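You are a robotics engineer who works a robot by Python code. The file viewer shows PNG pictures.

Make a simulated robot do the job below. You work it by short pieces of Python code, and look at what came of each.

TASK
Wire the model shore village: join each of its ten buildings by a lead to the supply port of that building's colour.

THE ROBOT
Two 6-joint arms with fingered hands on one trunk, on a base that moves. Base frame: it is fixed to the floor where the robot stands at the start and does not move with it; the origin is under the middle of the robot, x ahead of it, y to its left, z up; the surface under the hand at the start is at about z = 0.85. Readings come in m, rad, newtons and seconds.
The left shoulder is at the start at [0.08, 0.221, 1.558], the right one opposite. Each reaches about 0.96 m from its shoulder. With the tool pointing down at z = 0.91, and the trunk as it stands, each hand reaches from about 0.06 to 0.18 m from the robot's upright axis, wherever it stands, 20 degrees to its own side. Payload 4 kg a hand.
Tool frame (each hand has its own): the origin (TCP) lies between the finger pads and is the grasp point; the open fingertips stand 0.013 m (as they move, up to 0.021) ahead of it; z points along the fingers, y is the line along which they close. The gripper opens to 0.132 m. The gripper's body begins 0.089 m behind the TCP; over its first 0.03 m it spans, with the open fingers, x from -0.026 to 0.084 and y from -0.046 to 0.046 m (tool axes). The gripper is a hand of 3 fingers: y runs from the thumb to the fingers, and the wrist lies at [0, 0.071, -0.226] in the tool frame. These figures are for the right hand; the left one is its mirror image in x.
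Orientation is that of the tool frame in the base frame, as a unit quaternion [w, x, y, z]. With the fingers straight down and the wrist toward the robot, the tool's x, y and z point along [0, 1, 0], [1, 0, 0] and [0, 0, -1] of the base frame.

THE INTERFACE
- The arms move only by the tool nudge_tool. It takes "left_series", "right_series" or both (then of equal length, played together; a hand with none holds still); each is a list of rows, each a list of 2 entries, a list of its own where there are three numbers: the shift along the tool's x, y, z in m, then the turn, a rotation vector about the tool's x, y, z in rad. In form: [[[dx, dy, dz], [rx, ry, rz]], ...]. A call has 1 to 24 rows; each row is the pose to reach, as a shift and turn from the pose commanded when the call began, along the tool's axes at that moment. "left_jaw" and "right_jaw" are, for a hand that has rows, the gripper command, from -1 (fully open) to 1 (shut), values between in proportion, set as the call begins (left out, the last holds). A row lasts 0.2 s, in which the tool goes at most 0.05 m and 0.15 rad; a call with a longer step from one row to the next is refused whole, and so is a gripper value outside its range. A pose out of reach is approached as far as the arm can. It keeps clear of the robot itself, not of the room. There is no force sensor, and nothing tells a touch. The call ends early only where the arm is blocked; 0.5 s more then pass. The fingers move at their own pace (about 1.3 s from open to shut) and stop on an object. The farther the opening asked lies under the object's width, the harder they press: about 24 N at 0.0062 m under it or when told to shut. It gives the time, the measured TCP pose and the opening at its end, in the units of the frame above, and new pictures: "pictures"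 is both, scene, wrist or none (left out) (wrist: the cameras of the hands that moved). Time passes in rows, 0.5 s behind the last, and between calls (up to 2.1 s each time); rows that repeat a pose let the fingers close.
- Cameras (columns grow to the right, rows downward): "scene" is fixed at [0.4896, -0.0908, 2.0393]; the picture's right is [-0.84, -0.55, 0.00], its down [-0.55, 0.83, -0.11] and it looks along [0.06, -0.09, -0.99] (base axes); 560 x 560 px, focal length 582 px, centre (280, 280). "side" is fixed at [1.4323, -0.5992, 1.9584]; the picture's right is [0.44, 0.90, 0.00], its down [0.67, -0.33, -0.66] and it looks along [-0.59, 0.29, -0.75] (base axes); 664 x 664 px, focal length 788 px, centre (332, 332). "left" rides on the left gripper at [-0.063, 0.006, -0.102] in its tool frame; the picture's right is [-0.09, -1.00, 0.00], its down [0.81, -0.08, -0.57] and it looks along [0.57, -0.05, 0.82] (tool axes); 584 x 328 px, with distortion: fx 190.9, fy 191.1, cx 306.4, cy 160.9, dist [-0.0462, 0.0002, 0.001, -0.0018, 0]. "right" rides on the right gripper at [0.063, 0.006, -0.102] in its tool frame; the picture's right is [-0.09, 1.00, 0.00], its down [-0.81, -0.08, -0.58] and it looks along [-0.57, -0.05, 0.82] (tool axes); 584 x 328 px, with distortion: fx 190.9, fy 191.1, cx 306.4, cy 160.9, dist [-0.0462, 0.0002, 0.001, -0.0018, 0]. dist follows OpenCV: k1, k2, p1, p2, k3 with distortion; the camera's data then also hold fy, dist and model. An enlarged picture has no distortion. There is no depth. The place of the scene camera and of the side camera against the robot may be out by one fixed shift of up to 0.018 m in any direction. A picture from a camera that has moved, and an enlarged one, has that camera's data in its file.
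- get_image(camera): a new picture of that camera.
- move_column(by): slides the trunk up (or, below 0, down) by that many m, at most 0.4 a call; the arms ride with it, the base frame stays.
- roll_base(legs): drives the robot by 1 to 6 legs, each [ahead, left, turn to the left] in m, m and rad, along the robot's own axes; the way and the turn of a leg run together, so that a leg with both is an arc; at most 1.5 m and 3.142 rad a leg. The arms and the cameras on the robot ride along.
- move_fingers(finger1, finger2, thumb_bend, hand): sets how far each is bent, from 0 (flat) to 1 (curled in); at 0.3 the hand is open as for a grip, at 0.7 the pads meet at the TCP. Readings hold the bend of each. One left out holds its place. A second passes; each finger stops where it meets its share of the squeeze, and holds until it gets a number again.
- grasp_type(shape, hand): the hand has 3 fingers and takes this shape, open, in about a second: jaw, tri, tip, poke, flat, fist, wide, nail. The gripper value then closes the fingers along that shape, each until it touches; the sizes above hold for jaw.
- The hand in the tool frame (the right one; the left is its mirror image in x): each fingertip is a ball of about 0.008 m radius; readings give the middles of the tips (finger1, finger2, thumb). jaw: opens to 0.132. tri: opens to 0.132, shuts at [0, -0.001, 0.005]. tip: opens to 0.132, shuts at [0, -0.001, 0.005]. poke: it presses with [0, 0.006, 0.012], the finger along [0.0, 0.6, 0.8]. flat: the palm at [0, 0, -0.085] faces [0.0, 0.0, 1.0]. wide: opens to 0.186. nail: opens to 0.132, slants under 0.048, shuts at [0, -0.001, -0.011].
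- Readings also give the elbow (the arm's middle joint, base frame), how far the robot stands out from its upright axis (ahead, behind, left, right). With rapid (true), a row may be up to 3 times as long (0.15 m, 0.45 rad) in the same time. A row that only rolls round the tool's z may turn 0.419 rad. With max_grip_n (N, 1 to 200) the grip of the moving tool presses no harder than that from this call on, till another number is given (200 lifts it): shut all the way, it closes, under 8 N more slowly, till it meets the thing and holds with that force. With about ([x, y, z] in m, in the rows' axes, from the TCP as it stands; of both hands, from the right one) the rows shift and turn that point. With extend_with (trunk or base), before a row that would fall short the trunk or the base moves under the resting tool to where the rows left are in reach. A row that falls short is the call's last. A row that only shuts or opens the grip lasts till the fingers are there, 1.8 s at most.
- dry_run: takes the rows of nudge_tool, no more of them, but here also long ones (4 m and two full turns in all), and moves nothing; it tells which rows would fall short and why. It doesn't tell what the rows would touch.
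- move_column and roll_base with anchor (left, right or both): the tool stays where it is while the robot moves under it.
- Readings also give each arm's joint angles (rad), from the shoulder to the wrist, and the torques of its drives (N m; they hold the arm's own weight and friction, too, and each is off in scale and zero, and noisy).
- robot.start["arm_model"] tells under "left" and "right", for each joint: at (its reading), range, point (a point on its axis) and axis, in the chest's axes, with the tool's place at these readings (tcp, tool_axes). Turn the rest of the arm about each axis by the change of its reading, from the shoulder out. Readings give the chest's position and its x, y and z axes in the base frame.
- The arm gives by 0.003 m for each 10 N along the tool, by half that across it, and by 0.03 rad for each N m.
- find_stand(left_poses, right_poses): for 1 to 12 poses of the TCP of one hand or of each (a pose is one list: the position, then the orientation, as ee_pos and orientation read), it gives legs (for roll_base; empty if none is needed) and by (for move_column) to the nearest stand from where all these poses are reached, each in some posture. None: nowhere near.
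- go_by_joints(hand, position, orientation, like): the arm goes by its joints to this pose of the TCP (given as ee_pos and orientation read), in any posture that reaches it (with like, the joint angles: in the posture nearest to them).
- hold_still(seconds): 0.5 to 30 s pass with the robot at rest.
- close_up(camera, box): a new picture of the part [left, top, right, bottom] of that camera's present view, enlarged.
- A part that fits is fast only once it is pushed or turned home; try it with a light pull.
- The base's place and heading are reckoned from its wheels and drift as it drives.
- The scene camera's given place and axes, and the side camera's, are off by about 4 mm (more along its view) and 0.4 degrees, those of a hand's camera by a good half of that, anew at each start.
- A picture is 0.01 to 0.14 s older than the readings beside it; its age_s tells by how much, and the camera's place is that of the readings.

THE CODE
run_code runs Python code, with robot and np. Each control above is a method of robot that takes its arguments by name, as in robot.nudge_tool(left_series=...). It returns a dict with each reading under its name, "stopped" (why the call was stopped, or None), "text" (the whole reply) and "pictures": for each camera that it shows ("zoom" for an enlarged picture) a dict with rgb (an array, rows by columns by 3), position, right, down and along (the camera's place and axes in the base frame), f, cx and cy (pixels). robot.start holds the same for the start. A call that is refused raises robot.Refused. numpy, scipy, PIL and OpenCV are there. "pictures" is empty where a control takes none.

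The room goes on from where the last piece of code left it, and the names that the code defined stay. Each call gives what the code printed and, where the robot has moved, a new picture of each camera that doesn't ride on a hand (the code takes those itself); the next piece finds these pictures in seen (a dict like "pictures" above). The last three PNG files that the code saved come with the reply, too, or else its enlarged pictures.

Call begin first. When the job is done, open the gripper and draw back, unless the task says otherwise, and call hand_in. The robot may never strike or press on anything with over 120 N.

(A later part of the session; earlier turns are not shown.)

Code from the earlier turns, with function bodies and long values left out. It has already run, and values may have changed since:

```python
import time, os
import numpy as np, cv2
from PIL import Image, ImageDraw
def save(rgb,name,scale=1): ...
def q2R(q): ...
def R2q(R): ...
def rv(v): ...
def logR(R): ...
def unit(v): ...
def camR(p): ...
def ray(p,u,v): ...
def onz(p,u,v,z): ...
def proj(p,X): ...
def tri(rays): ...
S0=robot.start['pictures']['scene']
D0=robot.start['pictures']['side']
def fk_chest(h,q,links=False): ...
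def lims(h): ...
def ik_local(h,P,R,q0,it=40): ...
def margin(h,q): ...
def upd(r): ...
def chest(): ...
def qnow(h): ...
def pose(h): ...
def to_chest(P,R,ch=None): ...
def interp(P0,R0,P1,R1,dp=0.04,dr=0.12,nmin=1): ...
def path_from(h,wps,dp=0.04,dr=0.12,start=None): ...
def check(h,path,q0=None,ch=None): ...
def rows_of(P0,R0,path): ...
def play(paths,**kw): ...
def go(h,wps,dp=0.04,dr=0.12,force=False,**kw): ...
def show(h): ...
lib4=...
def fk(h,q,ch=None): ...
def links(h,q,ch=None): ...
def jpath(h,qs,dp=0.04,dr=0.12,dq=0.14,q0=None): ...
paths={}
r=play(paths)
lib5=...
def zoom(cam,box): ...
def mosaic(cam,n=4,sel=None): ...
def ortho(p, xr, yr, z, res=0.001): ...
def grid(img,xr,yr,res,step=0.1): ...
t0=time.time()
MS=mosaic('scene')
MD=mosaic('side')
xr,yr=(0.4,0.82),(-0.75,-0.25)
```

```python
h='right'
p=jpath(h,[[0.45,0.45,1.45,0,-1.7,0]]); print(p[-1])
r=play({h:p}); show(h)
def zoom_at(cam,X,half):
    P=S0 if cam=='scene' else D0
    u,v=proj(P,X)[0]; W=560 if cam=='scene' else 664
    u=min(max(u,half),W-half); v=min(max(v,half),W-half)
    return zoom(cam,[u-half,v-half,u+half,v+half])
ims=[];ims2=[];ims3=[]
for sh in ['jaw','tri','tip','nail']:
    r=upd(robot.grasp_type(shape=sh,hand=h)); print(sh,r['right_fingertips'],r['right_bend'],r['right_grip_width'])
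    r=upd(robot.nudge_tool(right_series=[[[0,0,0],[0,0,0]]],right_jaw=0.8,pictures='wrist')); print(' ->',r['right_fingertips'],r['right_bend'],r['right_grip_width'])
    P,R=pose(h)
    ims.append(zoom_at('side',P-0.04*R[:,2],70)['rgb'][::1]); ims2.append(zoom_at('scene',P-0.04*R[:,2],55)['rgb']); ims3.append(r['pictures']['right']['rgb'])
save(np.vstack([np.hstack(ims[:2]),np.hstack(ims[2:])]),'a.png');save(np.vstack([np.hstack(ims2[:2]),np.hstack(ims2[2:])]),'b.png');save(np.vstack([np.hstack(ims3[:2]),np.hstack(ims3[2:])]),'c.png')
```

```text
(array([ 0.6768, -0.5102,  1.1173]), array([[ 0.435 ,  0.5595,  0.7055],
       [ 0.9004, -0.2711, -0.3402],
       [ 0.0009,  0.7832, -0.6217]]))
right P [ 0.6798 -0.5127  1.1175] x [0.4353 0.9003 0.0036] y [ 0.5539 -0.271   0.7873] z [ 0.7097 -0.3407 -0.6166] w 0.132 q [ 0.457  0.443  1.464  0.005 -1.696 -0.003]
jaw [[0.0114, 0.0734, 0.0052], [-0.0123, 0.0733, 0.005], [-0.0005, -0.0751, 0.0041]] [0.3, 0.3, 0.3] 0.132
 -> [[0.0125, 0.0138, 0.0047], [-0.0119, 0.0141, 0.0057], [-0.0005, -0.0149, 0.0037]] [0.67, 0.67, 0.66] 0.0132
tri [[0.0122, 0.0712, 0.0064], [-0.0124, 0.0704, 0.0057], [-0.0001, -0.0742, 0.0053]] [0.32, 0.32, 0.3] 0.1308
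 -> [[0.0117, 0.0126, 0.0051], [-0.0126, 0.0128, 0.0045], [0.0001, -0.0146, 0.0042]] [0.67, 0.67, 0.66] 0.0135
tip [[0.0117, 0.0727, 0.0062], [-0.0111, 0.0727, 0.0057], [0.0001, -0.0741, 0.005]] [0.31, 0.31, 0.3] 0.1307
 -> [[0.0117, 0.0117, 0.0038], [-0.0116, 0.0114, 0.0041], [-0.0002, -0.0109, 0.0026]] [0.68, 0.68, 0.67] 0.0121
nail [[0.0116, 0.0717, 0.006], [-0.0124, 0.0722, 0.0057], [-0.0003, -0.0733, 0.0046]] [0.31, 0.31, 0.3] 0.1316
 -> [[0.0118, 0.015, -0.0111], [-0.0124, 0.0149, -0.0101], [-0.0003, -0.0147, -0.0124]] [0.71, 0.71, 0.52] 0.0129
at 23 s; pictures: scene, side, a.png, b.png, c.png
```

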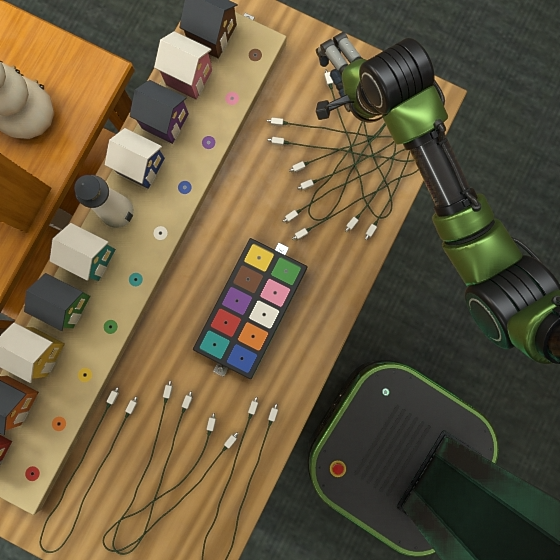

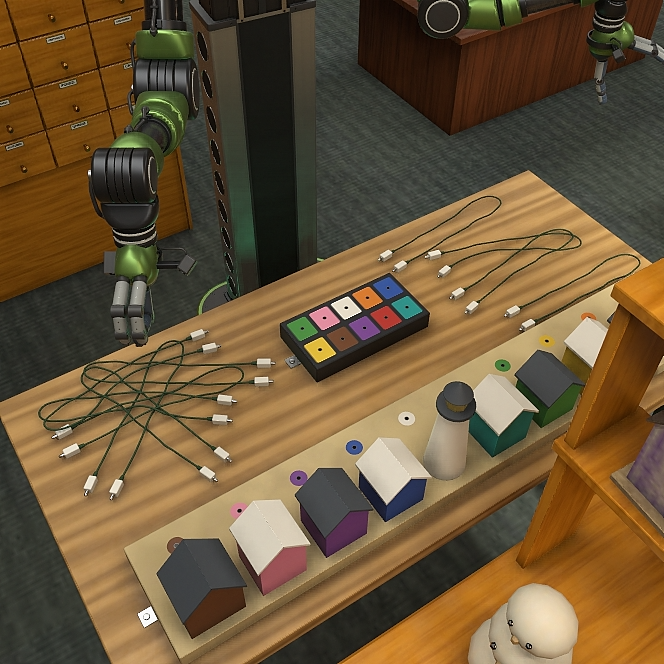

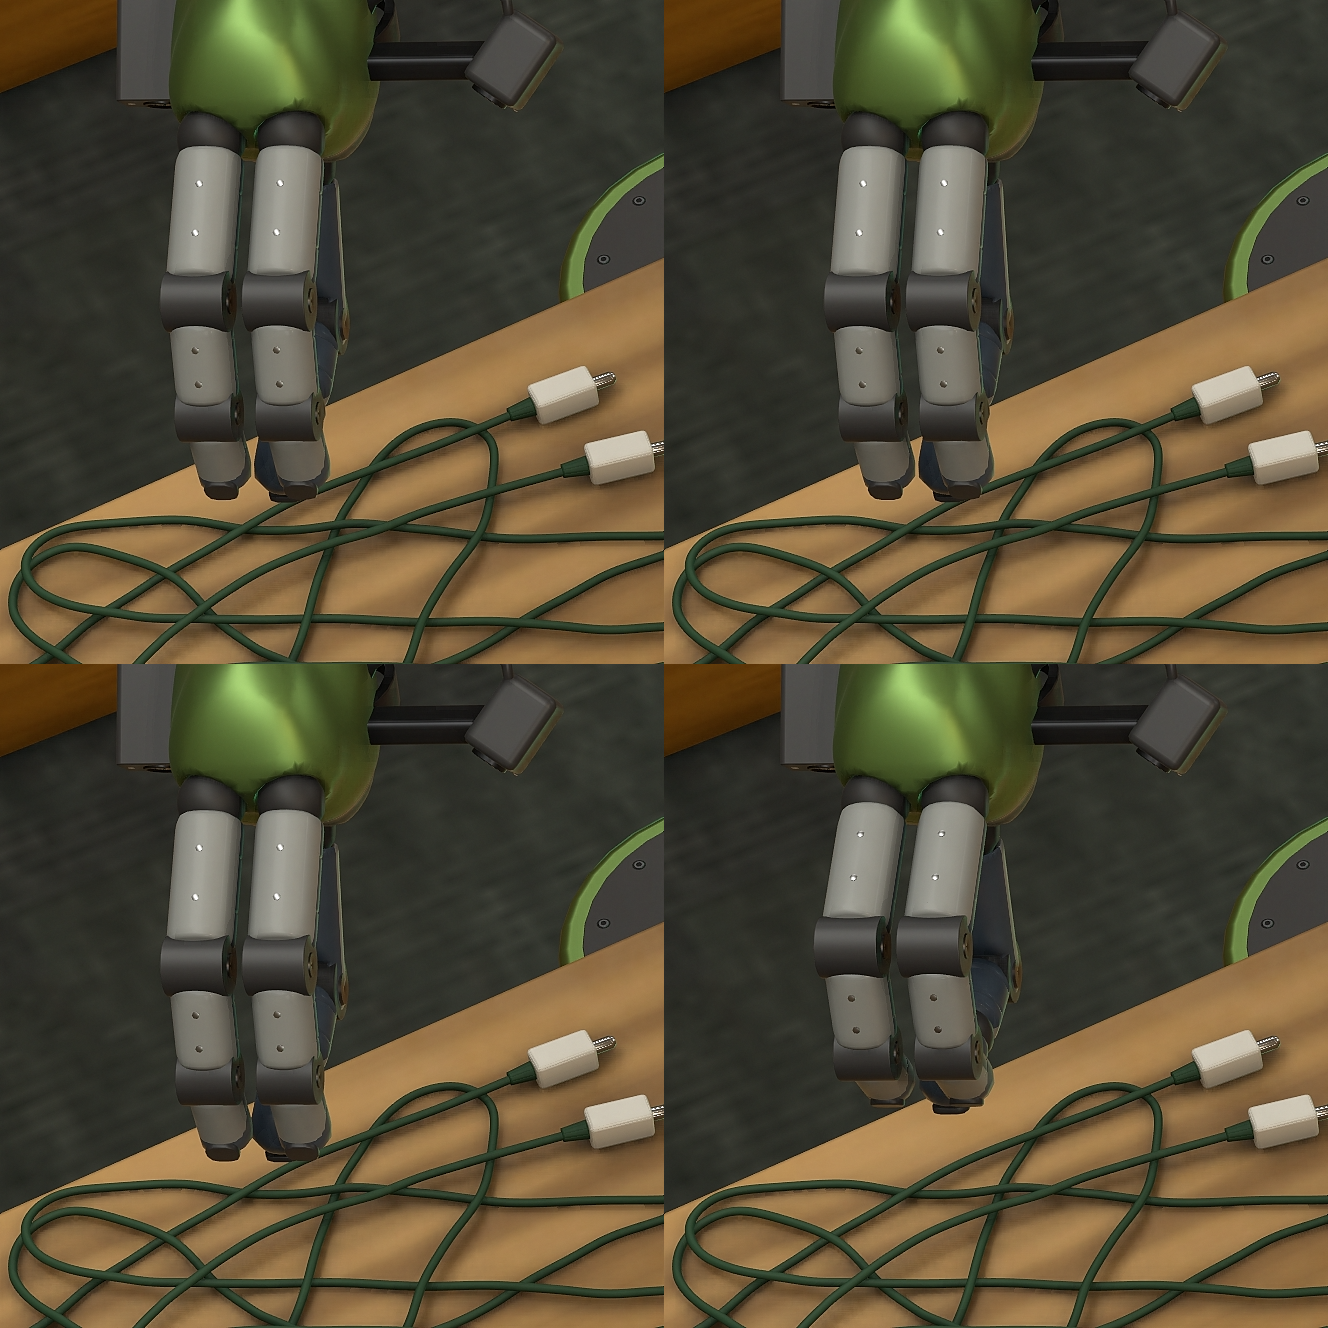

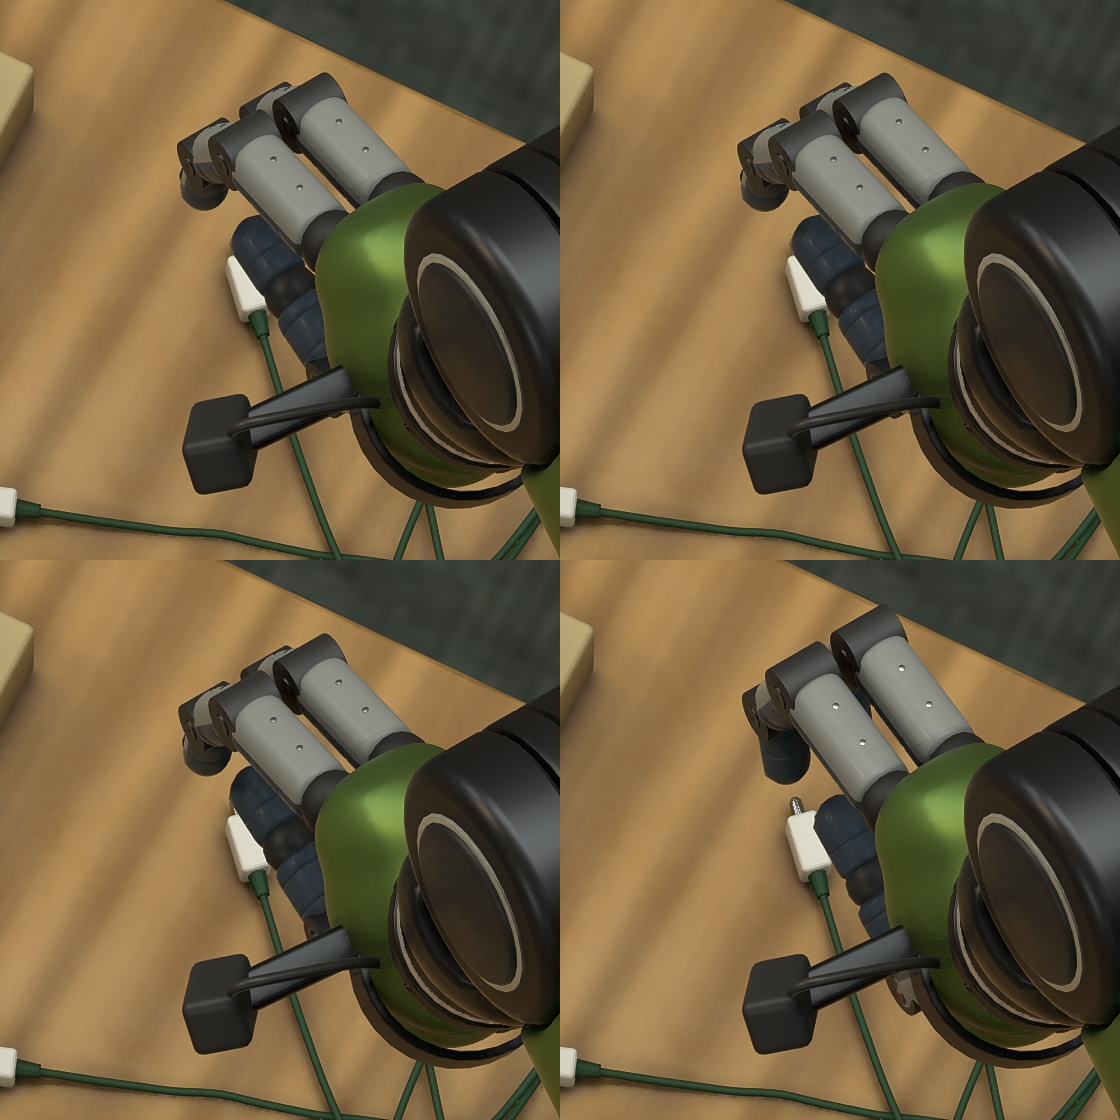

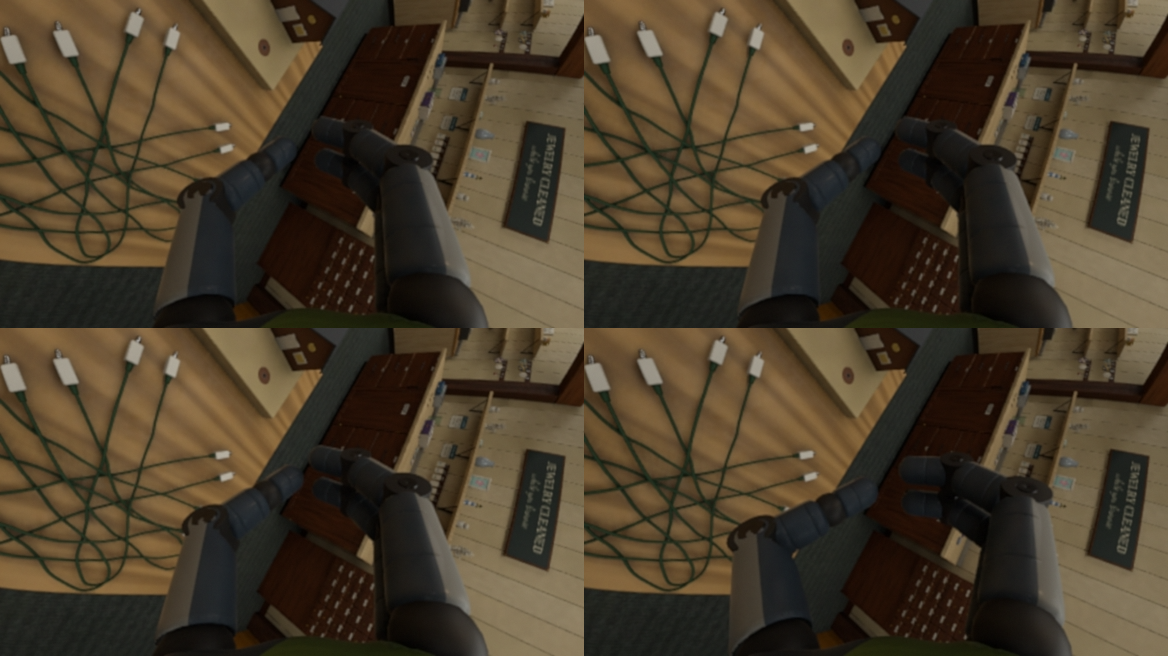

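```python
h='right'
r=upd(robot.grasp_type(shape='jaw',hand=h))
for b in [0.75,0.8,0.9,1.0]:
    r=upd(robot.move_fingers(finger1=b,finger2=0.3,thumb_bend=0.3,hand=h)); print(b,r['right_fingertips'],r['right_bend'],r['right_grip_width'],r['stopped'])
for b in [0.5,0.55,0.6,0.63,0.66,0.68,0.7]:
    r=upd(robot.move_fingers(finger2=b,thumb_bend=b,hand=h)); print(b,r['right_fingertips'],r['right_bend'],r['right_grip_width'],r['stopped'])
r=upd(robot.move_fingers(finger2=0.66,thumb_bend=0.66,hand=h))
print(r['text'])
P,R=pose(h)
save(np.hstack([zoom_at('side',P-0.04*R[:,2],56)['rgb'][:560],zoom_at('scene',P-0.04*R[:,2],47)['rgb']]),'a.png')
z=zoom('right',[150,60,500,328]); print(z['rgb'].shape,z['f']); save(z['rgb'],'b.png',2)
```

```text
0.75 [[0.0121, 0.0047, 0.0032], [-0.012, 0.0736, 0.0041], [0.0001, -0.0747, 0.0037]] [0.72, 0.3, 0.27] 0.0659 None
0.8 [[0.0117, -0.0075, -0.0084], [-0.012, 0.0736, 0.0041], [0.0001, -0.0747, 0.0037]] [0.8, 0.3, 0.27] 0.0545 None
0.9 [[0.0122, -0.0172, -0.0235], [-0.012, 0.0736, 0.0041], [0.0001, -0.0747, 0.0037]] [0.89, 0.3, 0.27] 0.0501 None
1.0 [[0.0119, -0.0228, -0.0429], [-0.012, 0.0736, 0.0041], [0.0001, -0.0747, 0.0037]] [0.99, 0.3, 0.27] 0.0574 None
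0.5 [[0.0119, -0.0213, -0.0442], [-0.0121, 0.0482, 0.0072], [0.0001, -0.0418, 0.0047]] [1.0, 0.46, 0.5] 0.0387 None
0.55 [[0.0119, -0.0213, -0.0442], [-0.012, 0.0334, 0.005], [-0.0002, -0.0344, 0.0038]] [1.0, 0.55, 0.55] 0.0361 None
0.6 [[0.0119, -0.0213, -0.0442], [-0.0122, 0.0234, 0.0049], [-0.0006, -0.026, 0.0046]] [1.0, 0.6, 0.6] 0.0346 None
0.63 [[0.0119, -0.0213, -0.0442], [-0.0121, 0.0203, 0.0056], [-0.0001, -0.0211, 0.0035]] [1.0, 0.63, 0.63] 0.0346 None
0.66 [[0.0119, -0.0213, -0.0442], [-0.0115, 0.0152, 0.0048], [-0.0002, -0.0159, 0.0039]] [1.0, 0.66, 0.66] 0.0347 None
0.68 [[0.0119, -0.0213, -0.0442], [-0.0118, 0.0114, 0.0051], [0.0, -0.0118, 0.0036]] [1.0, 0.68, 0.68] 0.0351 None
0.7 [[0.0119, -0.0213, -0.0442], [-0.0124, 0.0074, 0.0045], [0.0, -0.0089, 0.005]] [1.0, 0.7, 0.7] 0.0359 None
t: 36.0
left_ee_pos: [0.3702, 0.6758, 1.0552]
left_orientation: [0.096, 0.266, 0.901, 0.329]
left_grip_width: 0.132
left_shape: jaw
left_bend: [0.3, 0.3, 0.3]
left_fingertips: [[-0.012, 0.0734, 0.0045], [0.0117, 0.0741, 0.0052], [0.001, -0.0754, 0.0045]]
left_joint angles: [1.007, 0.199, 0.0, 1.705, 0.0, -1.902, -0.01]
left_joint torques: [-1.16, 15.88, 0.51, 7.37, -0.01, 0.29, 0.04]
left_elbow: [0.1393, 0.3157, 1.1976]
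right_ee_pos: [0.6808, -0.5128, 1.1174]
right_orientation: [0.37, 0.762, 0.477, 0.234]
right_grip_width: 0.035
right_shape: fingers
right_bend: [1.0, 0.66, 0.66]
right_fingertips: [[0.0119, -0.0213, -0.0442], [-0.0118, 0.0148, 0.005], [-0.0007, -0.0161, 0.0039]]
right_joint angles: [0.459, 0.443, 0.0, 1.463, 0.005, -1.696, -0.005]
right_joint torques: [0.51, 16.58, 0.06, 7.28, 0.22, 0.31, 0.48]
right_elbow: [0.2542, -0.3073, 1.2386]
trunk travel left (down, up): [-0.811, 0.029]
robot x, y, heading: [-0.0017, 0.0036, 0.0]
stands out: [0.7, 0.29, 0.746, 0.542]
chest position: [0.0042, 0.0, 1.5587]
chest axes: [[1.0, 0.0, -0.0022], [0.0, 1.0, -0.0003], [0.0022, 0.0003, 1.0]]
(327, 584, 3) 211.5
at 36 s; pictures: scene, side, a.png, b.png
```

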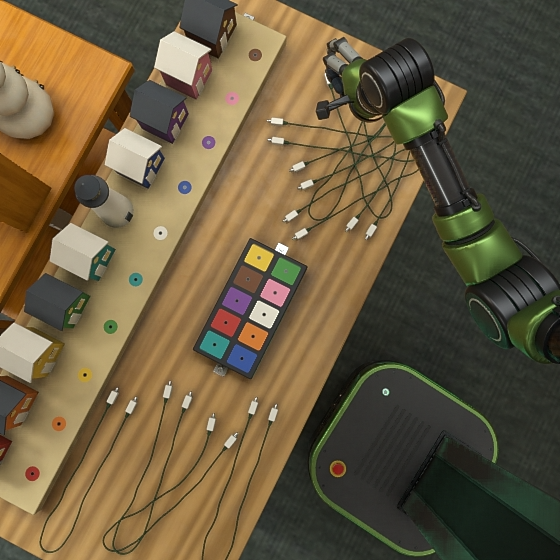

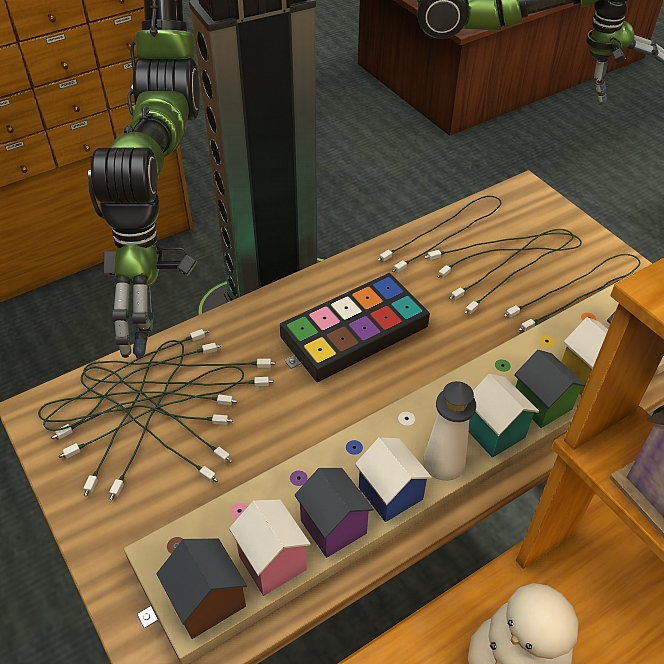

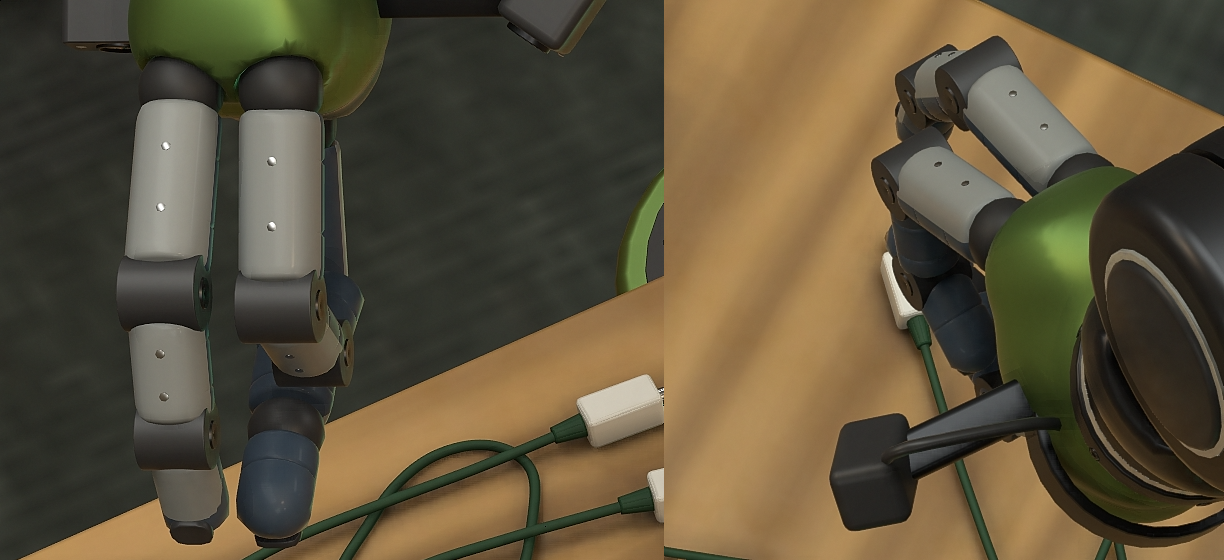

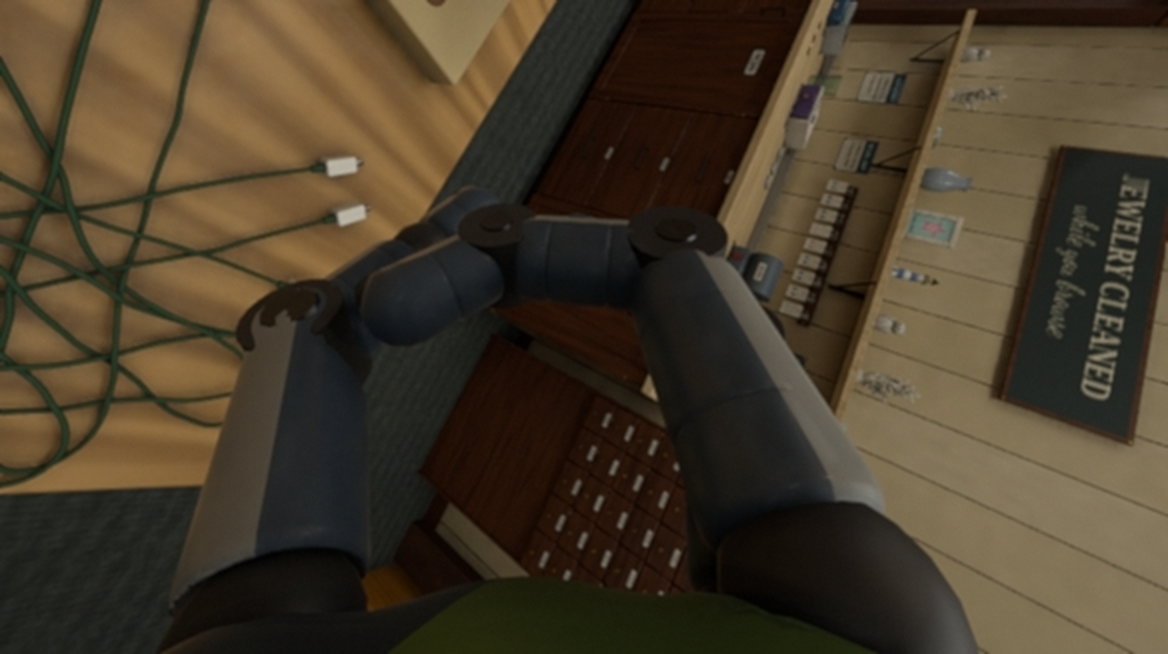

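```python
h='right'
r=upd(robot.move_fingers(finger1=0.6,finger2=0.6,thumb_bend=0.3,hand=h))
r=upd(robot.move_fingers(finger2=1.0,hand=h))
r=upd(robot.move_fingers(finger1=0.66,thumb_bend=0.66,hand=h));print(r['right_fingertips'],r['right_bend'],r['right_grip_width'],r['stopped'])
P,R=pose(h)
save(np.hstack([zoom_at('side',P-0.04*R[:,2],56)['rgb'][:560],zoom_at('scene',P-0.04*R[:,2],47)['rgb']]),'a.png')
z=zoom('right',[230,90,400,185]); print(z['rgb'].shape,z['f'],z['cx'],z['cy']); save(z['rgb'],'b.png',2)
z=zoom('right',[262,110,360,165]); print(z['rgb'].shape,z['f'],z['cx'],z['cy']); save(z['rgb'],'c.png',2)
print({k:v for k,v in z.items() if k!='rgb'})
print(R.T@(z['position']-P), R.T@camR(z))
```

```text
[[0.0127, 0.0151, 0.0049], [-0.012, -0.0217, -0.0434], [-0.0001, -0.0179, 0.0053]] [0.66, 1.0, 0.66] 0.0197 None
(327, 584, 3) 644.1 260.9 244.7
(327, 584, 3) 1127.3 264.1 303.1
{'position': array([ 0.6389, -0.4219,  1.1846]), 'right': array([ 0.5101, -0.3547,  0.7836]), 'down': array([-0.8058, -0.5157,  0.291 ]), 'along': array([ 0.301 , -0.7798, -0.5489]), 'f': 1127.3, 'cx': 264.1, 'cy': 303.1, 'age_s': 0.038}
[ 0.0638  0.0051 -0.1021] [[-0.0944 -0.814  -0.573 ]
 [ 0.9956 -0.0775 -0.0541]
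 [-0.0003 -0.5756  0.8178]]
at 40 s; pictures: scene, side, a.png, b.png, c.png
```

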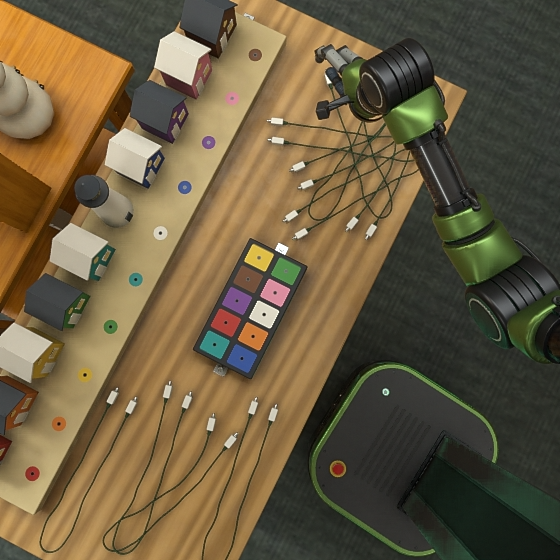

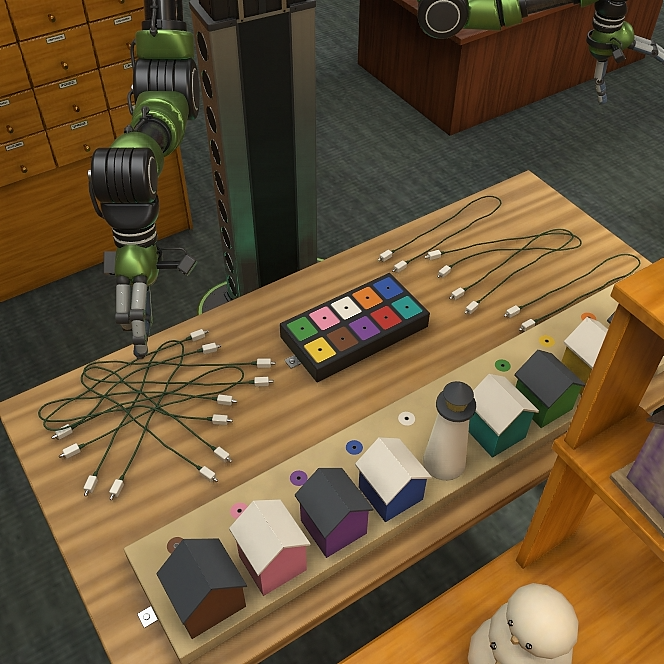

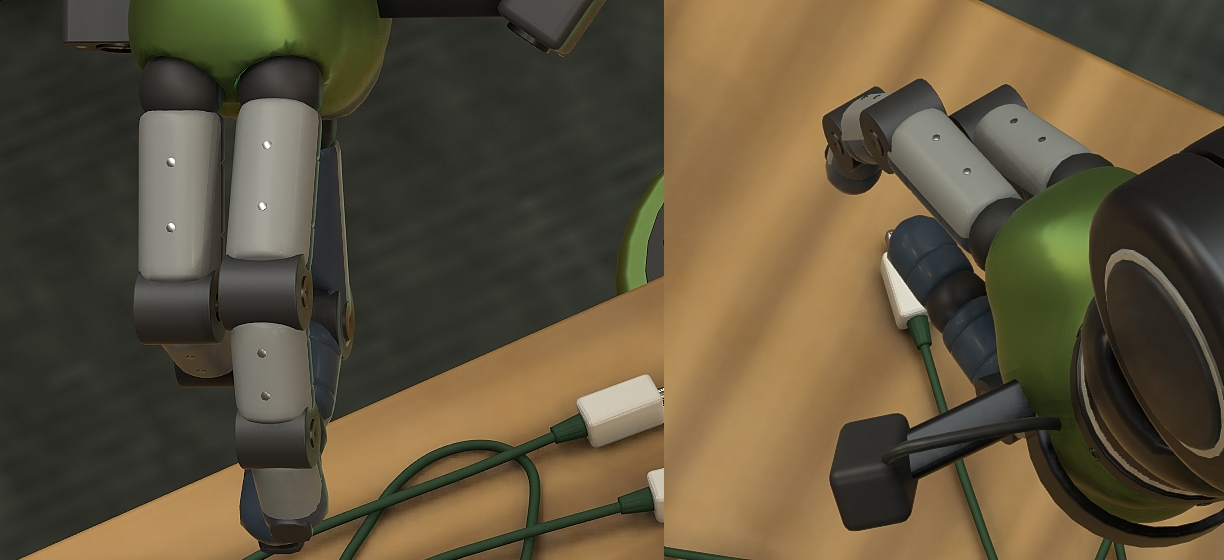

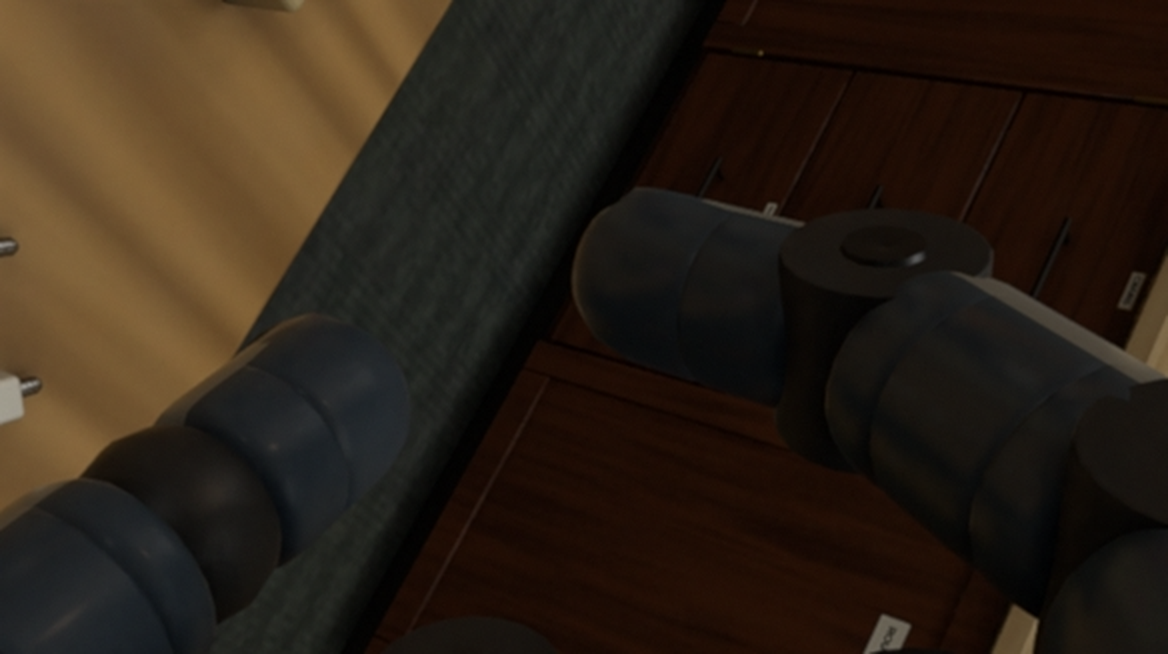

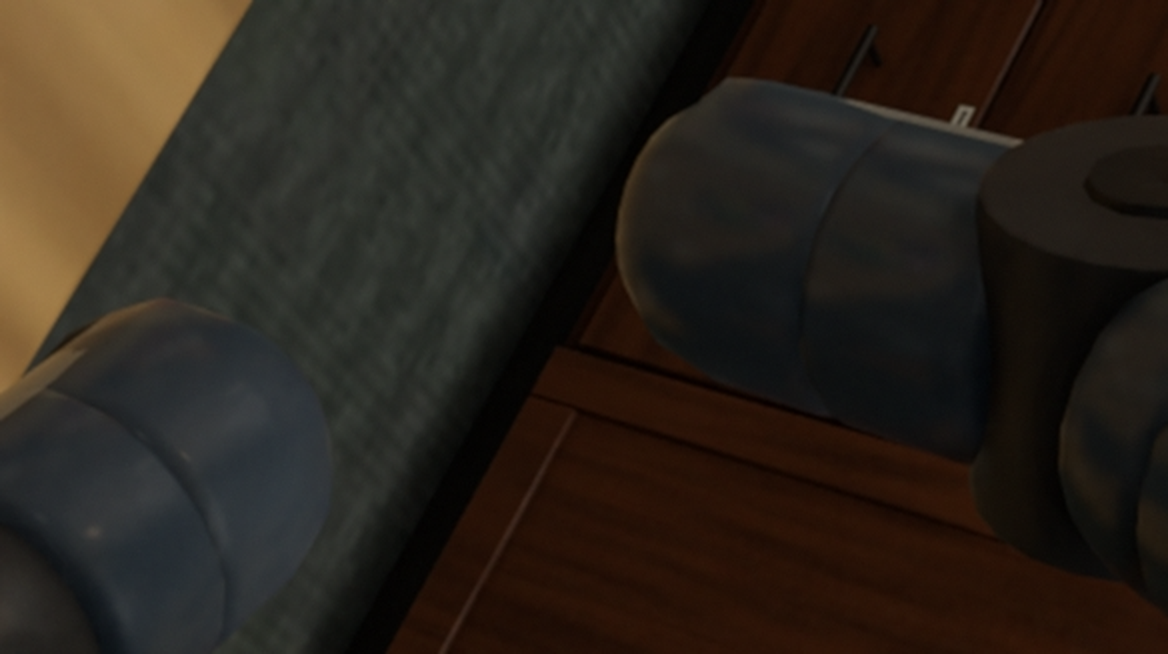

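```python
lib6 = r'''
def patch(p,C,half=0.012,res=0.0001,U=np.array([1.,0,0]),V=np.array([0,1.,0])):
    n=int(round(2*half/res))+1; s=(np.arange(n)-(n-1)/2)*res
    A,B=np.meshgrid(-s,-s,indexing='ij')
    X=C+A.reshape(-1,1)*U+B.reshape(-1,1)*V
    uv=proj(p,X).astype(np.float32); H,W=p['rgb'].shape[:2]
    inside=bool((uv[:,0].min()>1)&(uv[:,0].max()<W-1)&(uv[:,1].min()>1)&(uv[:,1].max()<H-1)) and (np.dot(C-p['position'],p['along'])>0)
    return cv2.remap(np.ascontiguousarray(p['rgb']),(uv[:,0]-.5).reshape(n,n),(uv[:,1]-.5).reshape(n,n),cv2.INTER_CUBIC),A,B,inside
def find_hole(p,C,search=0.008,r=0.0038,dbg=None):
    # returns point on plane z=C[2], score
    C=np.array(C,float); res=0.0002
    im,A,B,ins=patch(p,C,search+0.008,res)
    if not ins: return None,0
    f=im.astype(np.float32); k=int(0.008/res); yy,xx=np.mgrid[-k:k+1,-k:k+1]*res; rr=np.hypot(xx,yy)
    ring=((rr>r+0.0012)&(rr<0.008)).astype(np.float32); ring/=ring.sum(); disc=(rr<r-0.0004).astype(np.float32); disc/=disc.sum()
    mr=cv2.filter2D(f,-1,ring); vr=(cv2.filter2D(f*f,-1,ring)-mr*mr).sum(2); md=cv2.filter2D(f,-1,disc)
    sc=np.linalg.norm(md-mr,axis=2)/(np.sqrt(np.maximum(vr,0))+3); sc[:k]=0;sc[-k:]=0;sc[:,:k]=0;sc[:,-k:]=0
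    i,j=np.unravel_index(sc.argmax(),sc.shape); best=float(sc[i,j]); C=C+[A[i,j],B[i,j],0]
    for it in range(3):
        im,A,B,ins=patch(p,C,0.008,0.0001); f=im.astype(np.float32); rr=np.hypot(A,B)
        bg=np.median(f[(rr>r+0.0015)&(rr<0.008)],axis=0); d=np.linalg.norm(f-bg,axis=2)
        lev=np.percentile(d[rr<r-0.0006],30); w=np.clip((d/lev-0.25)/0.5,0,1); w[rr<r-0.0012]=1; w[rr>r+0.002]=0
        C=C+[(w*A).sum()/w.sum(),(w*B).sum()/w.sum(),0]
    if dbg is not None:
        im,_,_,_=patch(p,C,0.008,0.0001); im=im.copy(); im[80,:]//=2; im[:,80]//=2; dbg.append(im)
    return C,best
def sheet(ims,ncol=10):
    H=max(i.shape[0] for i in ims); W=max(i.shape[1] for i in ims); nr=(len(ims)+ncol-1)//ncol
    o=np.zeros((H*nr,W*min(ncol,len(ims)),3),np.uint8)
    for k,i in enumerate(ims): o[k//ncol*H:k//ncol*H+i.shape[0],k%ncol*W:k%ncol*W+i.shape[1]]=i
    return o
'''
open('/workdir/lib6.py','w').write(lib6); exec(lib6)
SK=['red','orange','yellow','green','teal','white','blue','purple','pink','brown']
sp=[(32,473.5),(58.5,423.5),(85.5,374.5),(110.5,326.5),(136,279.5),(160.5,233),(184.5,187),(208.5,142.5),(232,98),(255,54.5)]
pp={'teal':(214.5,344.6),'red':(225.8,322.6),'purple':(237,301),'brown':(248,279),'yellow':(259,258),'blue':(241.8,358.4),'orange':(253,336.4),'white':(264,314.4),'pink':(275,292.7),'green':(286,271.2)}
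H0={}
for n,uv in zip(SK,sp): H0['s_'+n]=onz(S0,*uv,0.893)
for n,uv in pp.items(): H0['p_'+n]=onz(S0,*uv,0.8975)
OBS=[]; dbg=[]
for n,C in H0.items():
    c,s=find_hole(MS,C,0.004,dbg=dbg); OBS.append(('scene',None,n,ray(MS,*proj(MS,c)[0])[1]@camR(MS))); print(n,c,round(s,1))
for n,C in H0.items():
    c,s=find_hole(MD,C,0.01,dbg=dbg); print(n,None if c is None else c-C,round(s,1))
    if s>4: OBS.append(('side',None,n,ray(MD,*proj(MD,c)[0])[1]@camR(MD)))
save(sheet(dbg),'a.png')
# finger joints from earlier picture (finger1 curled): camera in tool frame
cam={'position':np.array([0.063,0.006,-0.102]),'right':unit([-0.0944,0.9956,0]),'down':unit([-0.814,-0.0775,-0.5756]),'along':unit([-0.573,-0.0541,0.8178])}
def onx(p,u,v,x):
    o,d=ray(p,u,v); return o+d*(x-o[0])/d[0]
c2=dict(cam,f=644.1,cx=260.9,cy=244.7)
print('f1 DIP',onx(c2,884/2,245/2,0.022))
zz=zoom('right',[150,60,500,328]); c1=dict(cam,f=zz['f'],cx=zz['cx'],cy=zz['cy'])
print('curled PIP,DIP, thumb knuckle',onx(c1,676/2,232/2,0.023),onx(c1,497/2,227/2,0.022),onx(c1,292/2,305/2,0.012))
save(zz['rgb'],'b.png',2)
```

```text
s_red [0.7515 0.3708 0.893 ] 11.8
s_orange [0.7638 0.2674 0.893 ] 31.0
s_yellow [0.776  0.1639 0.893 ] 40.2
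s_green [0.7882 0.0603 0.893 ] 20.1
s_teal [ 0.8005 -0.0435  0.893 ] 22.2
s_white [ 0.8128 -0.1473  0.893 ] 41.3
s_blue [ 0.8251 -0.2512  0.893 ] 15.2
s_purple [ 0.8374 -0.3552  0.893 ] 11.2
s_pink [ 0.8497 -0.4594  0.893 ] 11.7
s_brown [ 0.862  -0.5637  0.893 ] 6.6
p_teal [ 0.5979 -0.0235  0.8975] 31.2
p_red [ 0.6034 -0.0709  0.8975] 28.2
p_purple [ 0.609  -0.1184  0.8975] 23.1
p_brown [ 0.6146 -0.166   0.8975] 8.5
p_yellow [ 0.6201 -0.2135  0.8975] 28.1
p_blue [ 0.5385 -0.0304  0.8975] 26.8
p_orange [ 0.544  -0.0779  0.8975] 37.1
p_white [ 0.5496 -0.1254  0.8975] 53.9
p_pink [ 0.5552 -0.1729  0.8975] 37.1
p_green [ 0.5607 -0.2204  0.8975] 12.9
s_red [-0.0024  0.0096  0.    ] 0.8
s_orange [ 0.0033 -0.0018  0.    ] 1.2
s_yellow [-0.0006 -0.0075  0.    ] 44.0
s_green [-0.002  -0.0076  0.    ] 20.6
s_teal [-0.0082  0.0046  0.    ] 1.1
s_white [-0.0027 -0.0064  0.    ] 48.9
s_blue [-0.0041 -0.0055  0.    ] 27.7
s_purple [-0.004  -0.0053  0.    ] 28.9
s_pink [-0.0049 -0.004   0.    ] 10.2
s_brown [-0.0043 -0.0023  0.    ] 1.5
p_teal [-0.0028 -0.0065  0.    ] 31.8
p_red [-0.0029 -0.0062  0.    ] 31.0
p_purple [-0.0029 -0.0062  0.    ] 32.4
p_brown [-0.0036 -0.0053  0.    ] 19.9
p_yellow [-0.0033 -0.0057  0.    ] 51.3
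p_blue [-0.0029 -0.0063  0.    ] 26.6
p_orange [-0.0029 -0.0061  0.    ] 41.5
p_white [-0.0034 -0.0057  0.    ] 67.9
p_pink [-0.0036 -0.0055  0.    ] 51.0
p_green [-0.0035 -0.0052  0.    ] 25.2
f1 DIP [ 0.022   0.0282 -0.0166]
curled PIP,DIP, thumb knuckle [ 0.023   0.026  -0.0453] [ 0.022  -0.0037 -0.038 ] [ 0.012  -0.0436 -0.0438]
at 40 s; pictures: a.png, b.png
```

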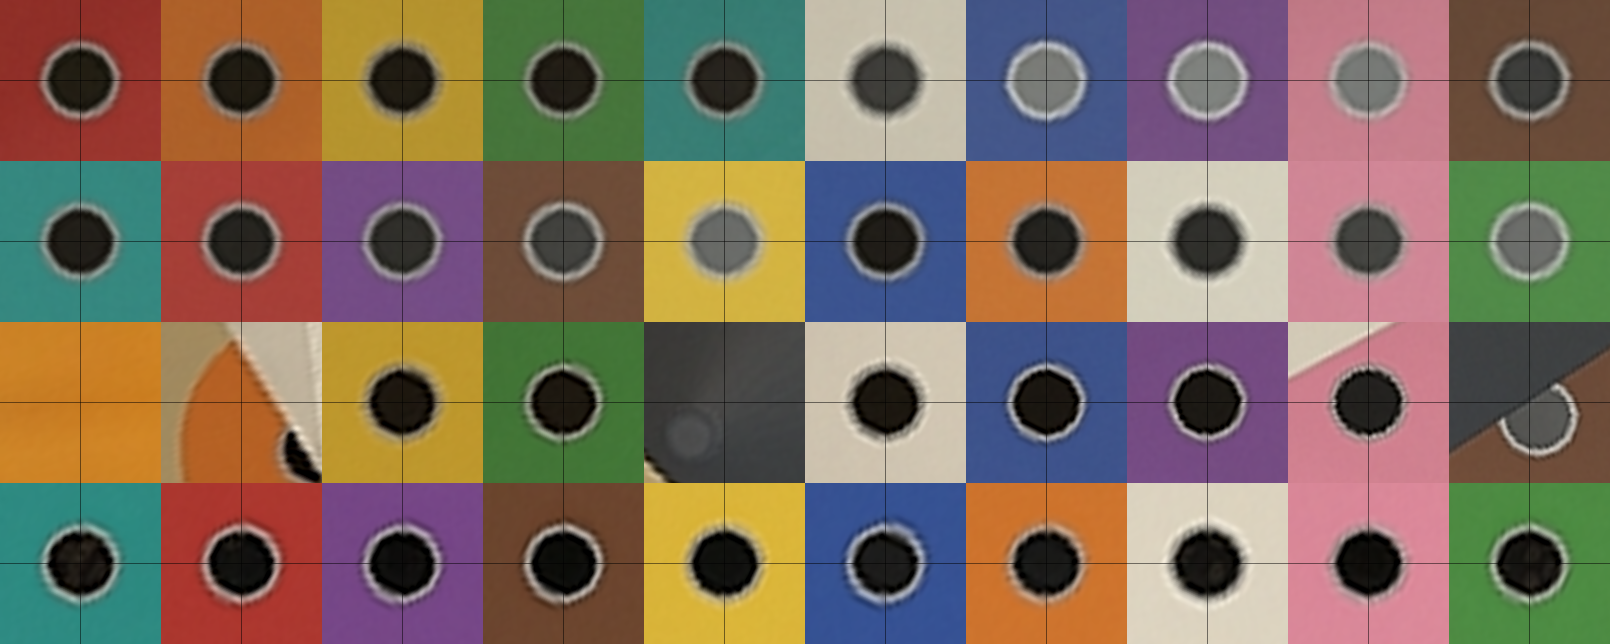

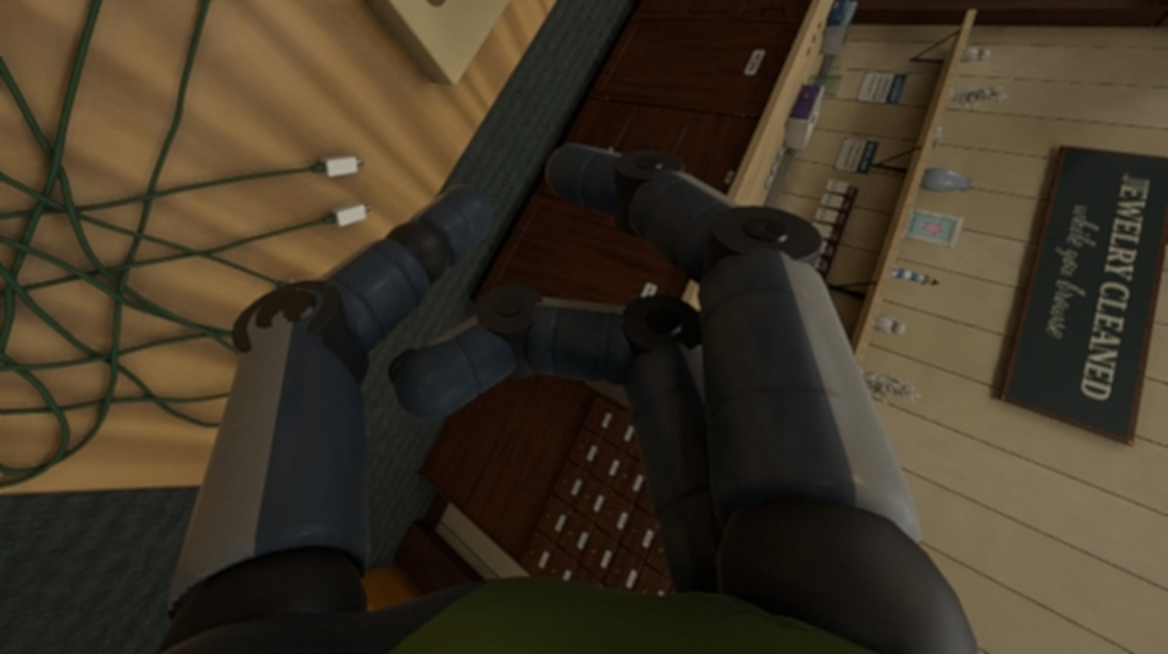

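```python
for a,b in(((676,232),(664,320)),((497,227),(508,307))):
    o,d=ray(c1,a[0]/2,a[1]/2); o2,d2=ray(c1,b[0]/2,b[1]/2); print(tri([(o,d),(o2+[0.024,0,0],d2)]))
for x in(0.019,0.02,0.021,0.022): print(x,onx(c2,884/2,245/2,x),onx(c1,765/2,230/2,x+0.001),onx(c1,292/2,305/2,x-0.01))
for uv in((650,275),(345,385)):
    print(ray(c2,uv[0]/2,uv[1]/2))
print(proj(c2,np.array([[0.012,0.0151,0.0049],[0,-0.017,0.0045]]))*2)
```

```text
(array([ 0.0152,  0.0299, -0.0342]), [9.270884579420667e-05, 9.270884579420015e-05])
(array([ 0.0133, -0.006 , -0.0245]), [0.0002743847667900955, 0.0002743847667900997])
0.019 [ 0.019   0.0298 -0.0104] [ 0.02    0.0419 -0.0425] [ 0.009  -0.0465 -0.0404]
0.02 [ 0.02    0.0292 -0.0124] [ 0.021   0.0411 -0.0439] [ 0.01   -0.0455 -0.0415]
0.021 [ 0.021   0.0287 -0.0145] [ 0.022   0.0403 -0.0452] [ 0.011  -0.0445 -0.0426]
0.022 [ 0.022   0.0282 -0.0166] [ 0.023   0.0394 -0.0466] [ 0.012  -0.0436 -0.0438]
(array([ 0.063,  0.006, -0.102]), array([-0.4387,  0.0568,  0.8968]))
(array([ 0.063,  0.006, -0.102]), array([-0.4879, -0.1822,  0.8537]))
[[675.6675 259.5574]
 [346.3229 404.1254]]
at 40 s; pictures: none, as the robot has not moved
```

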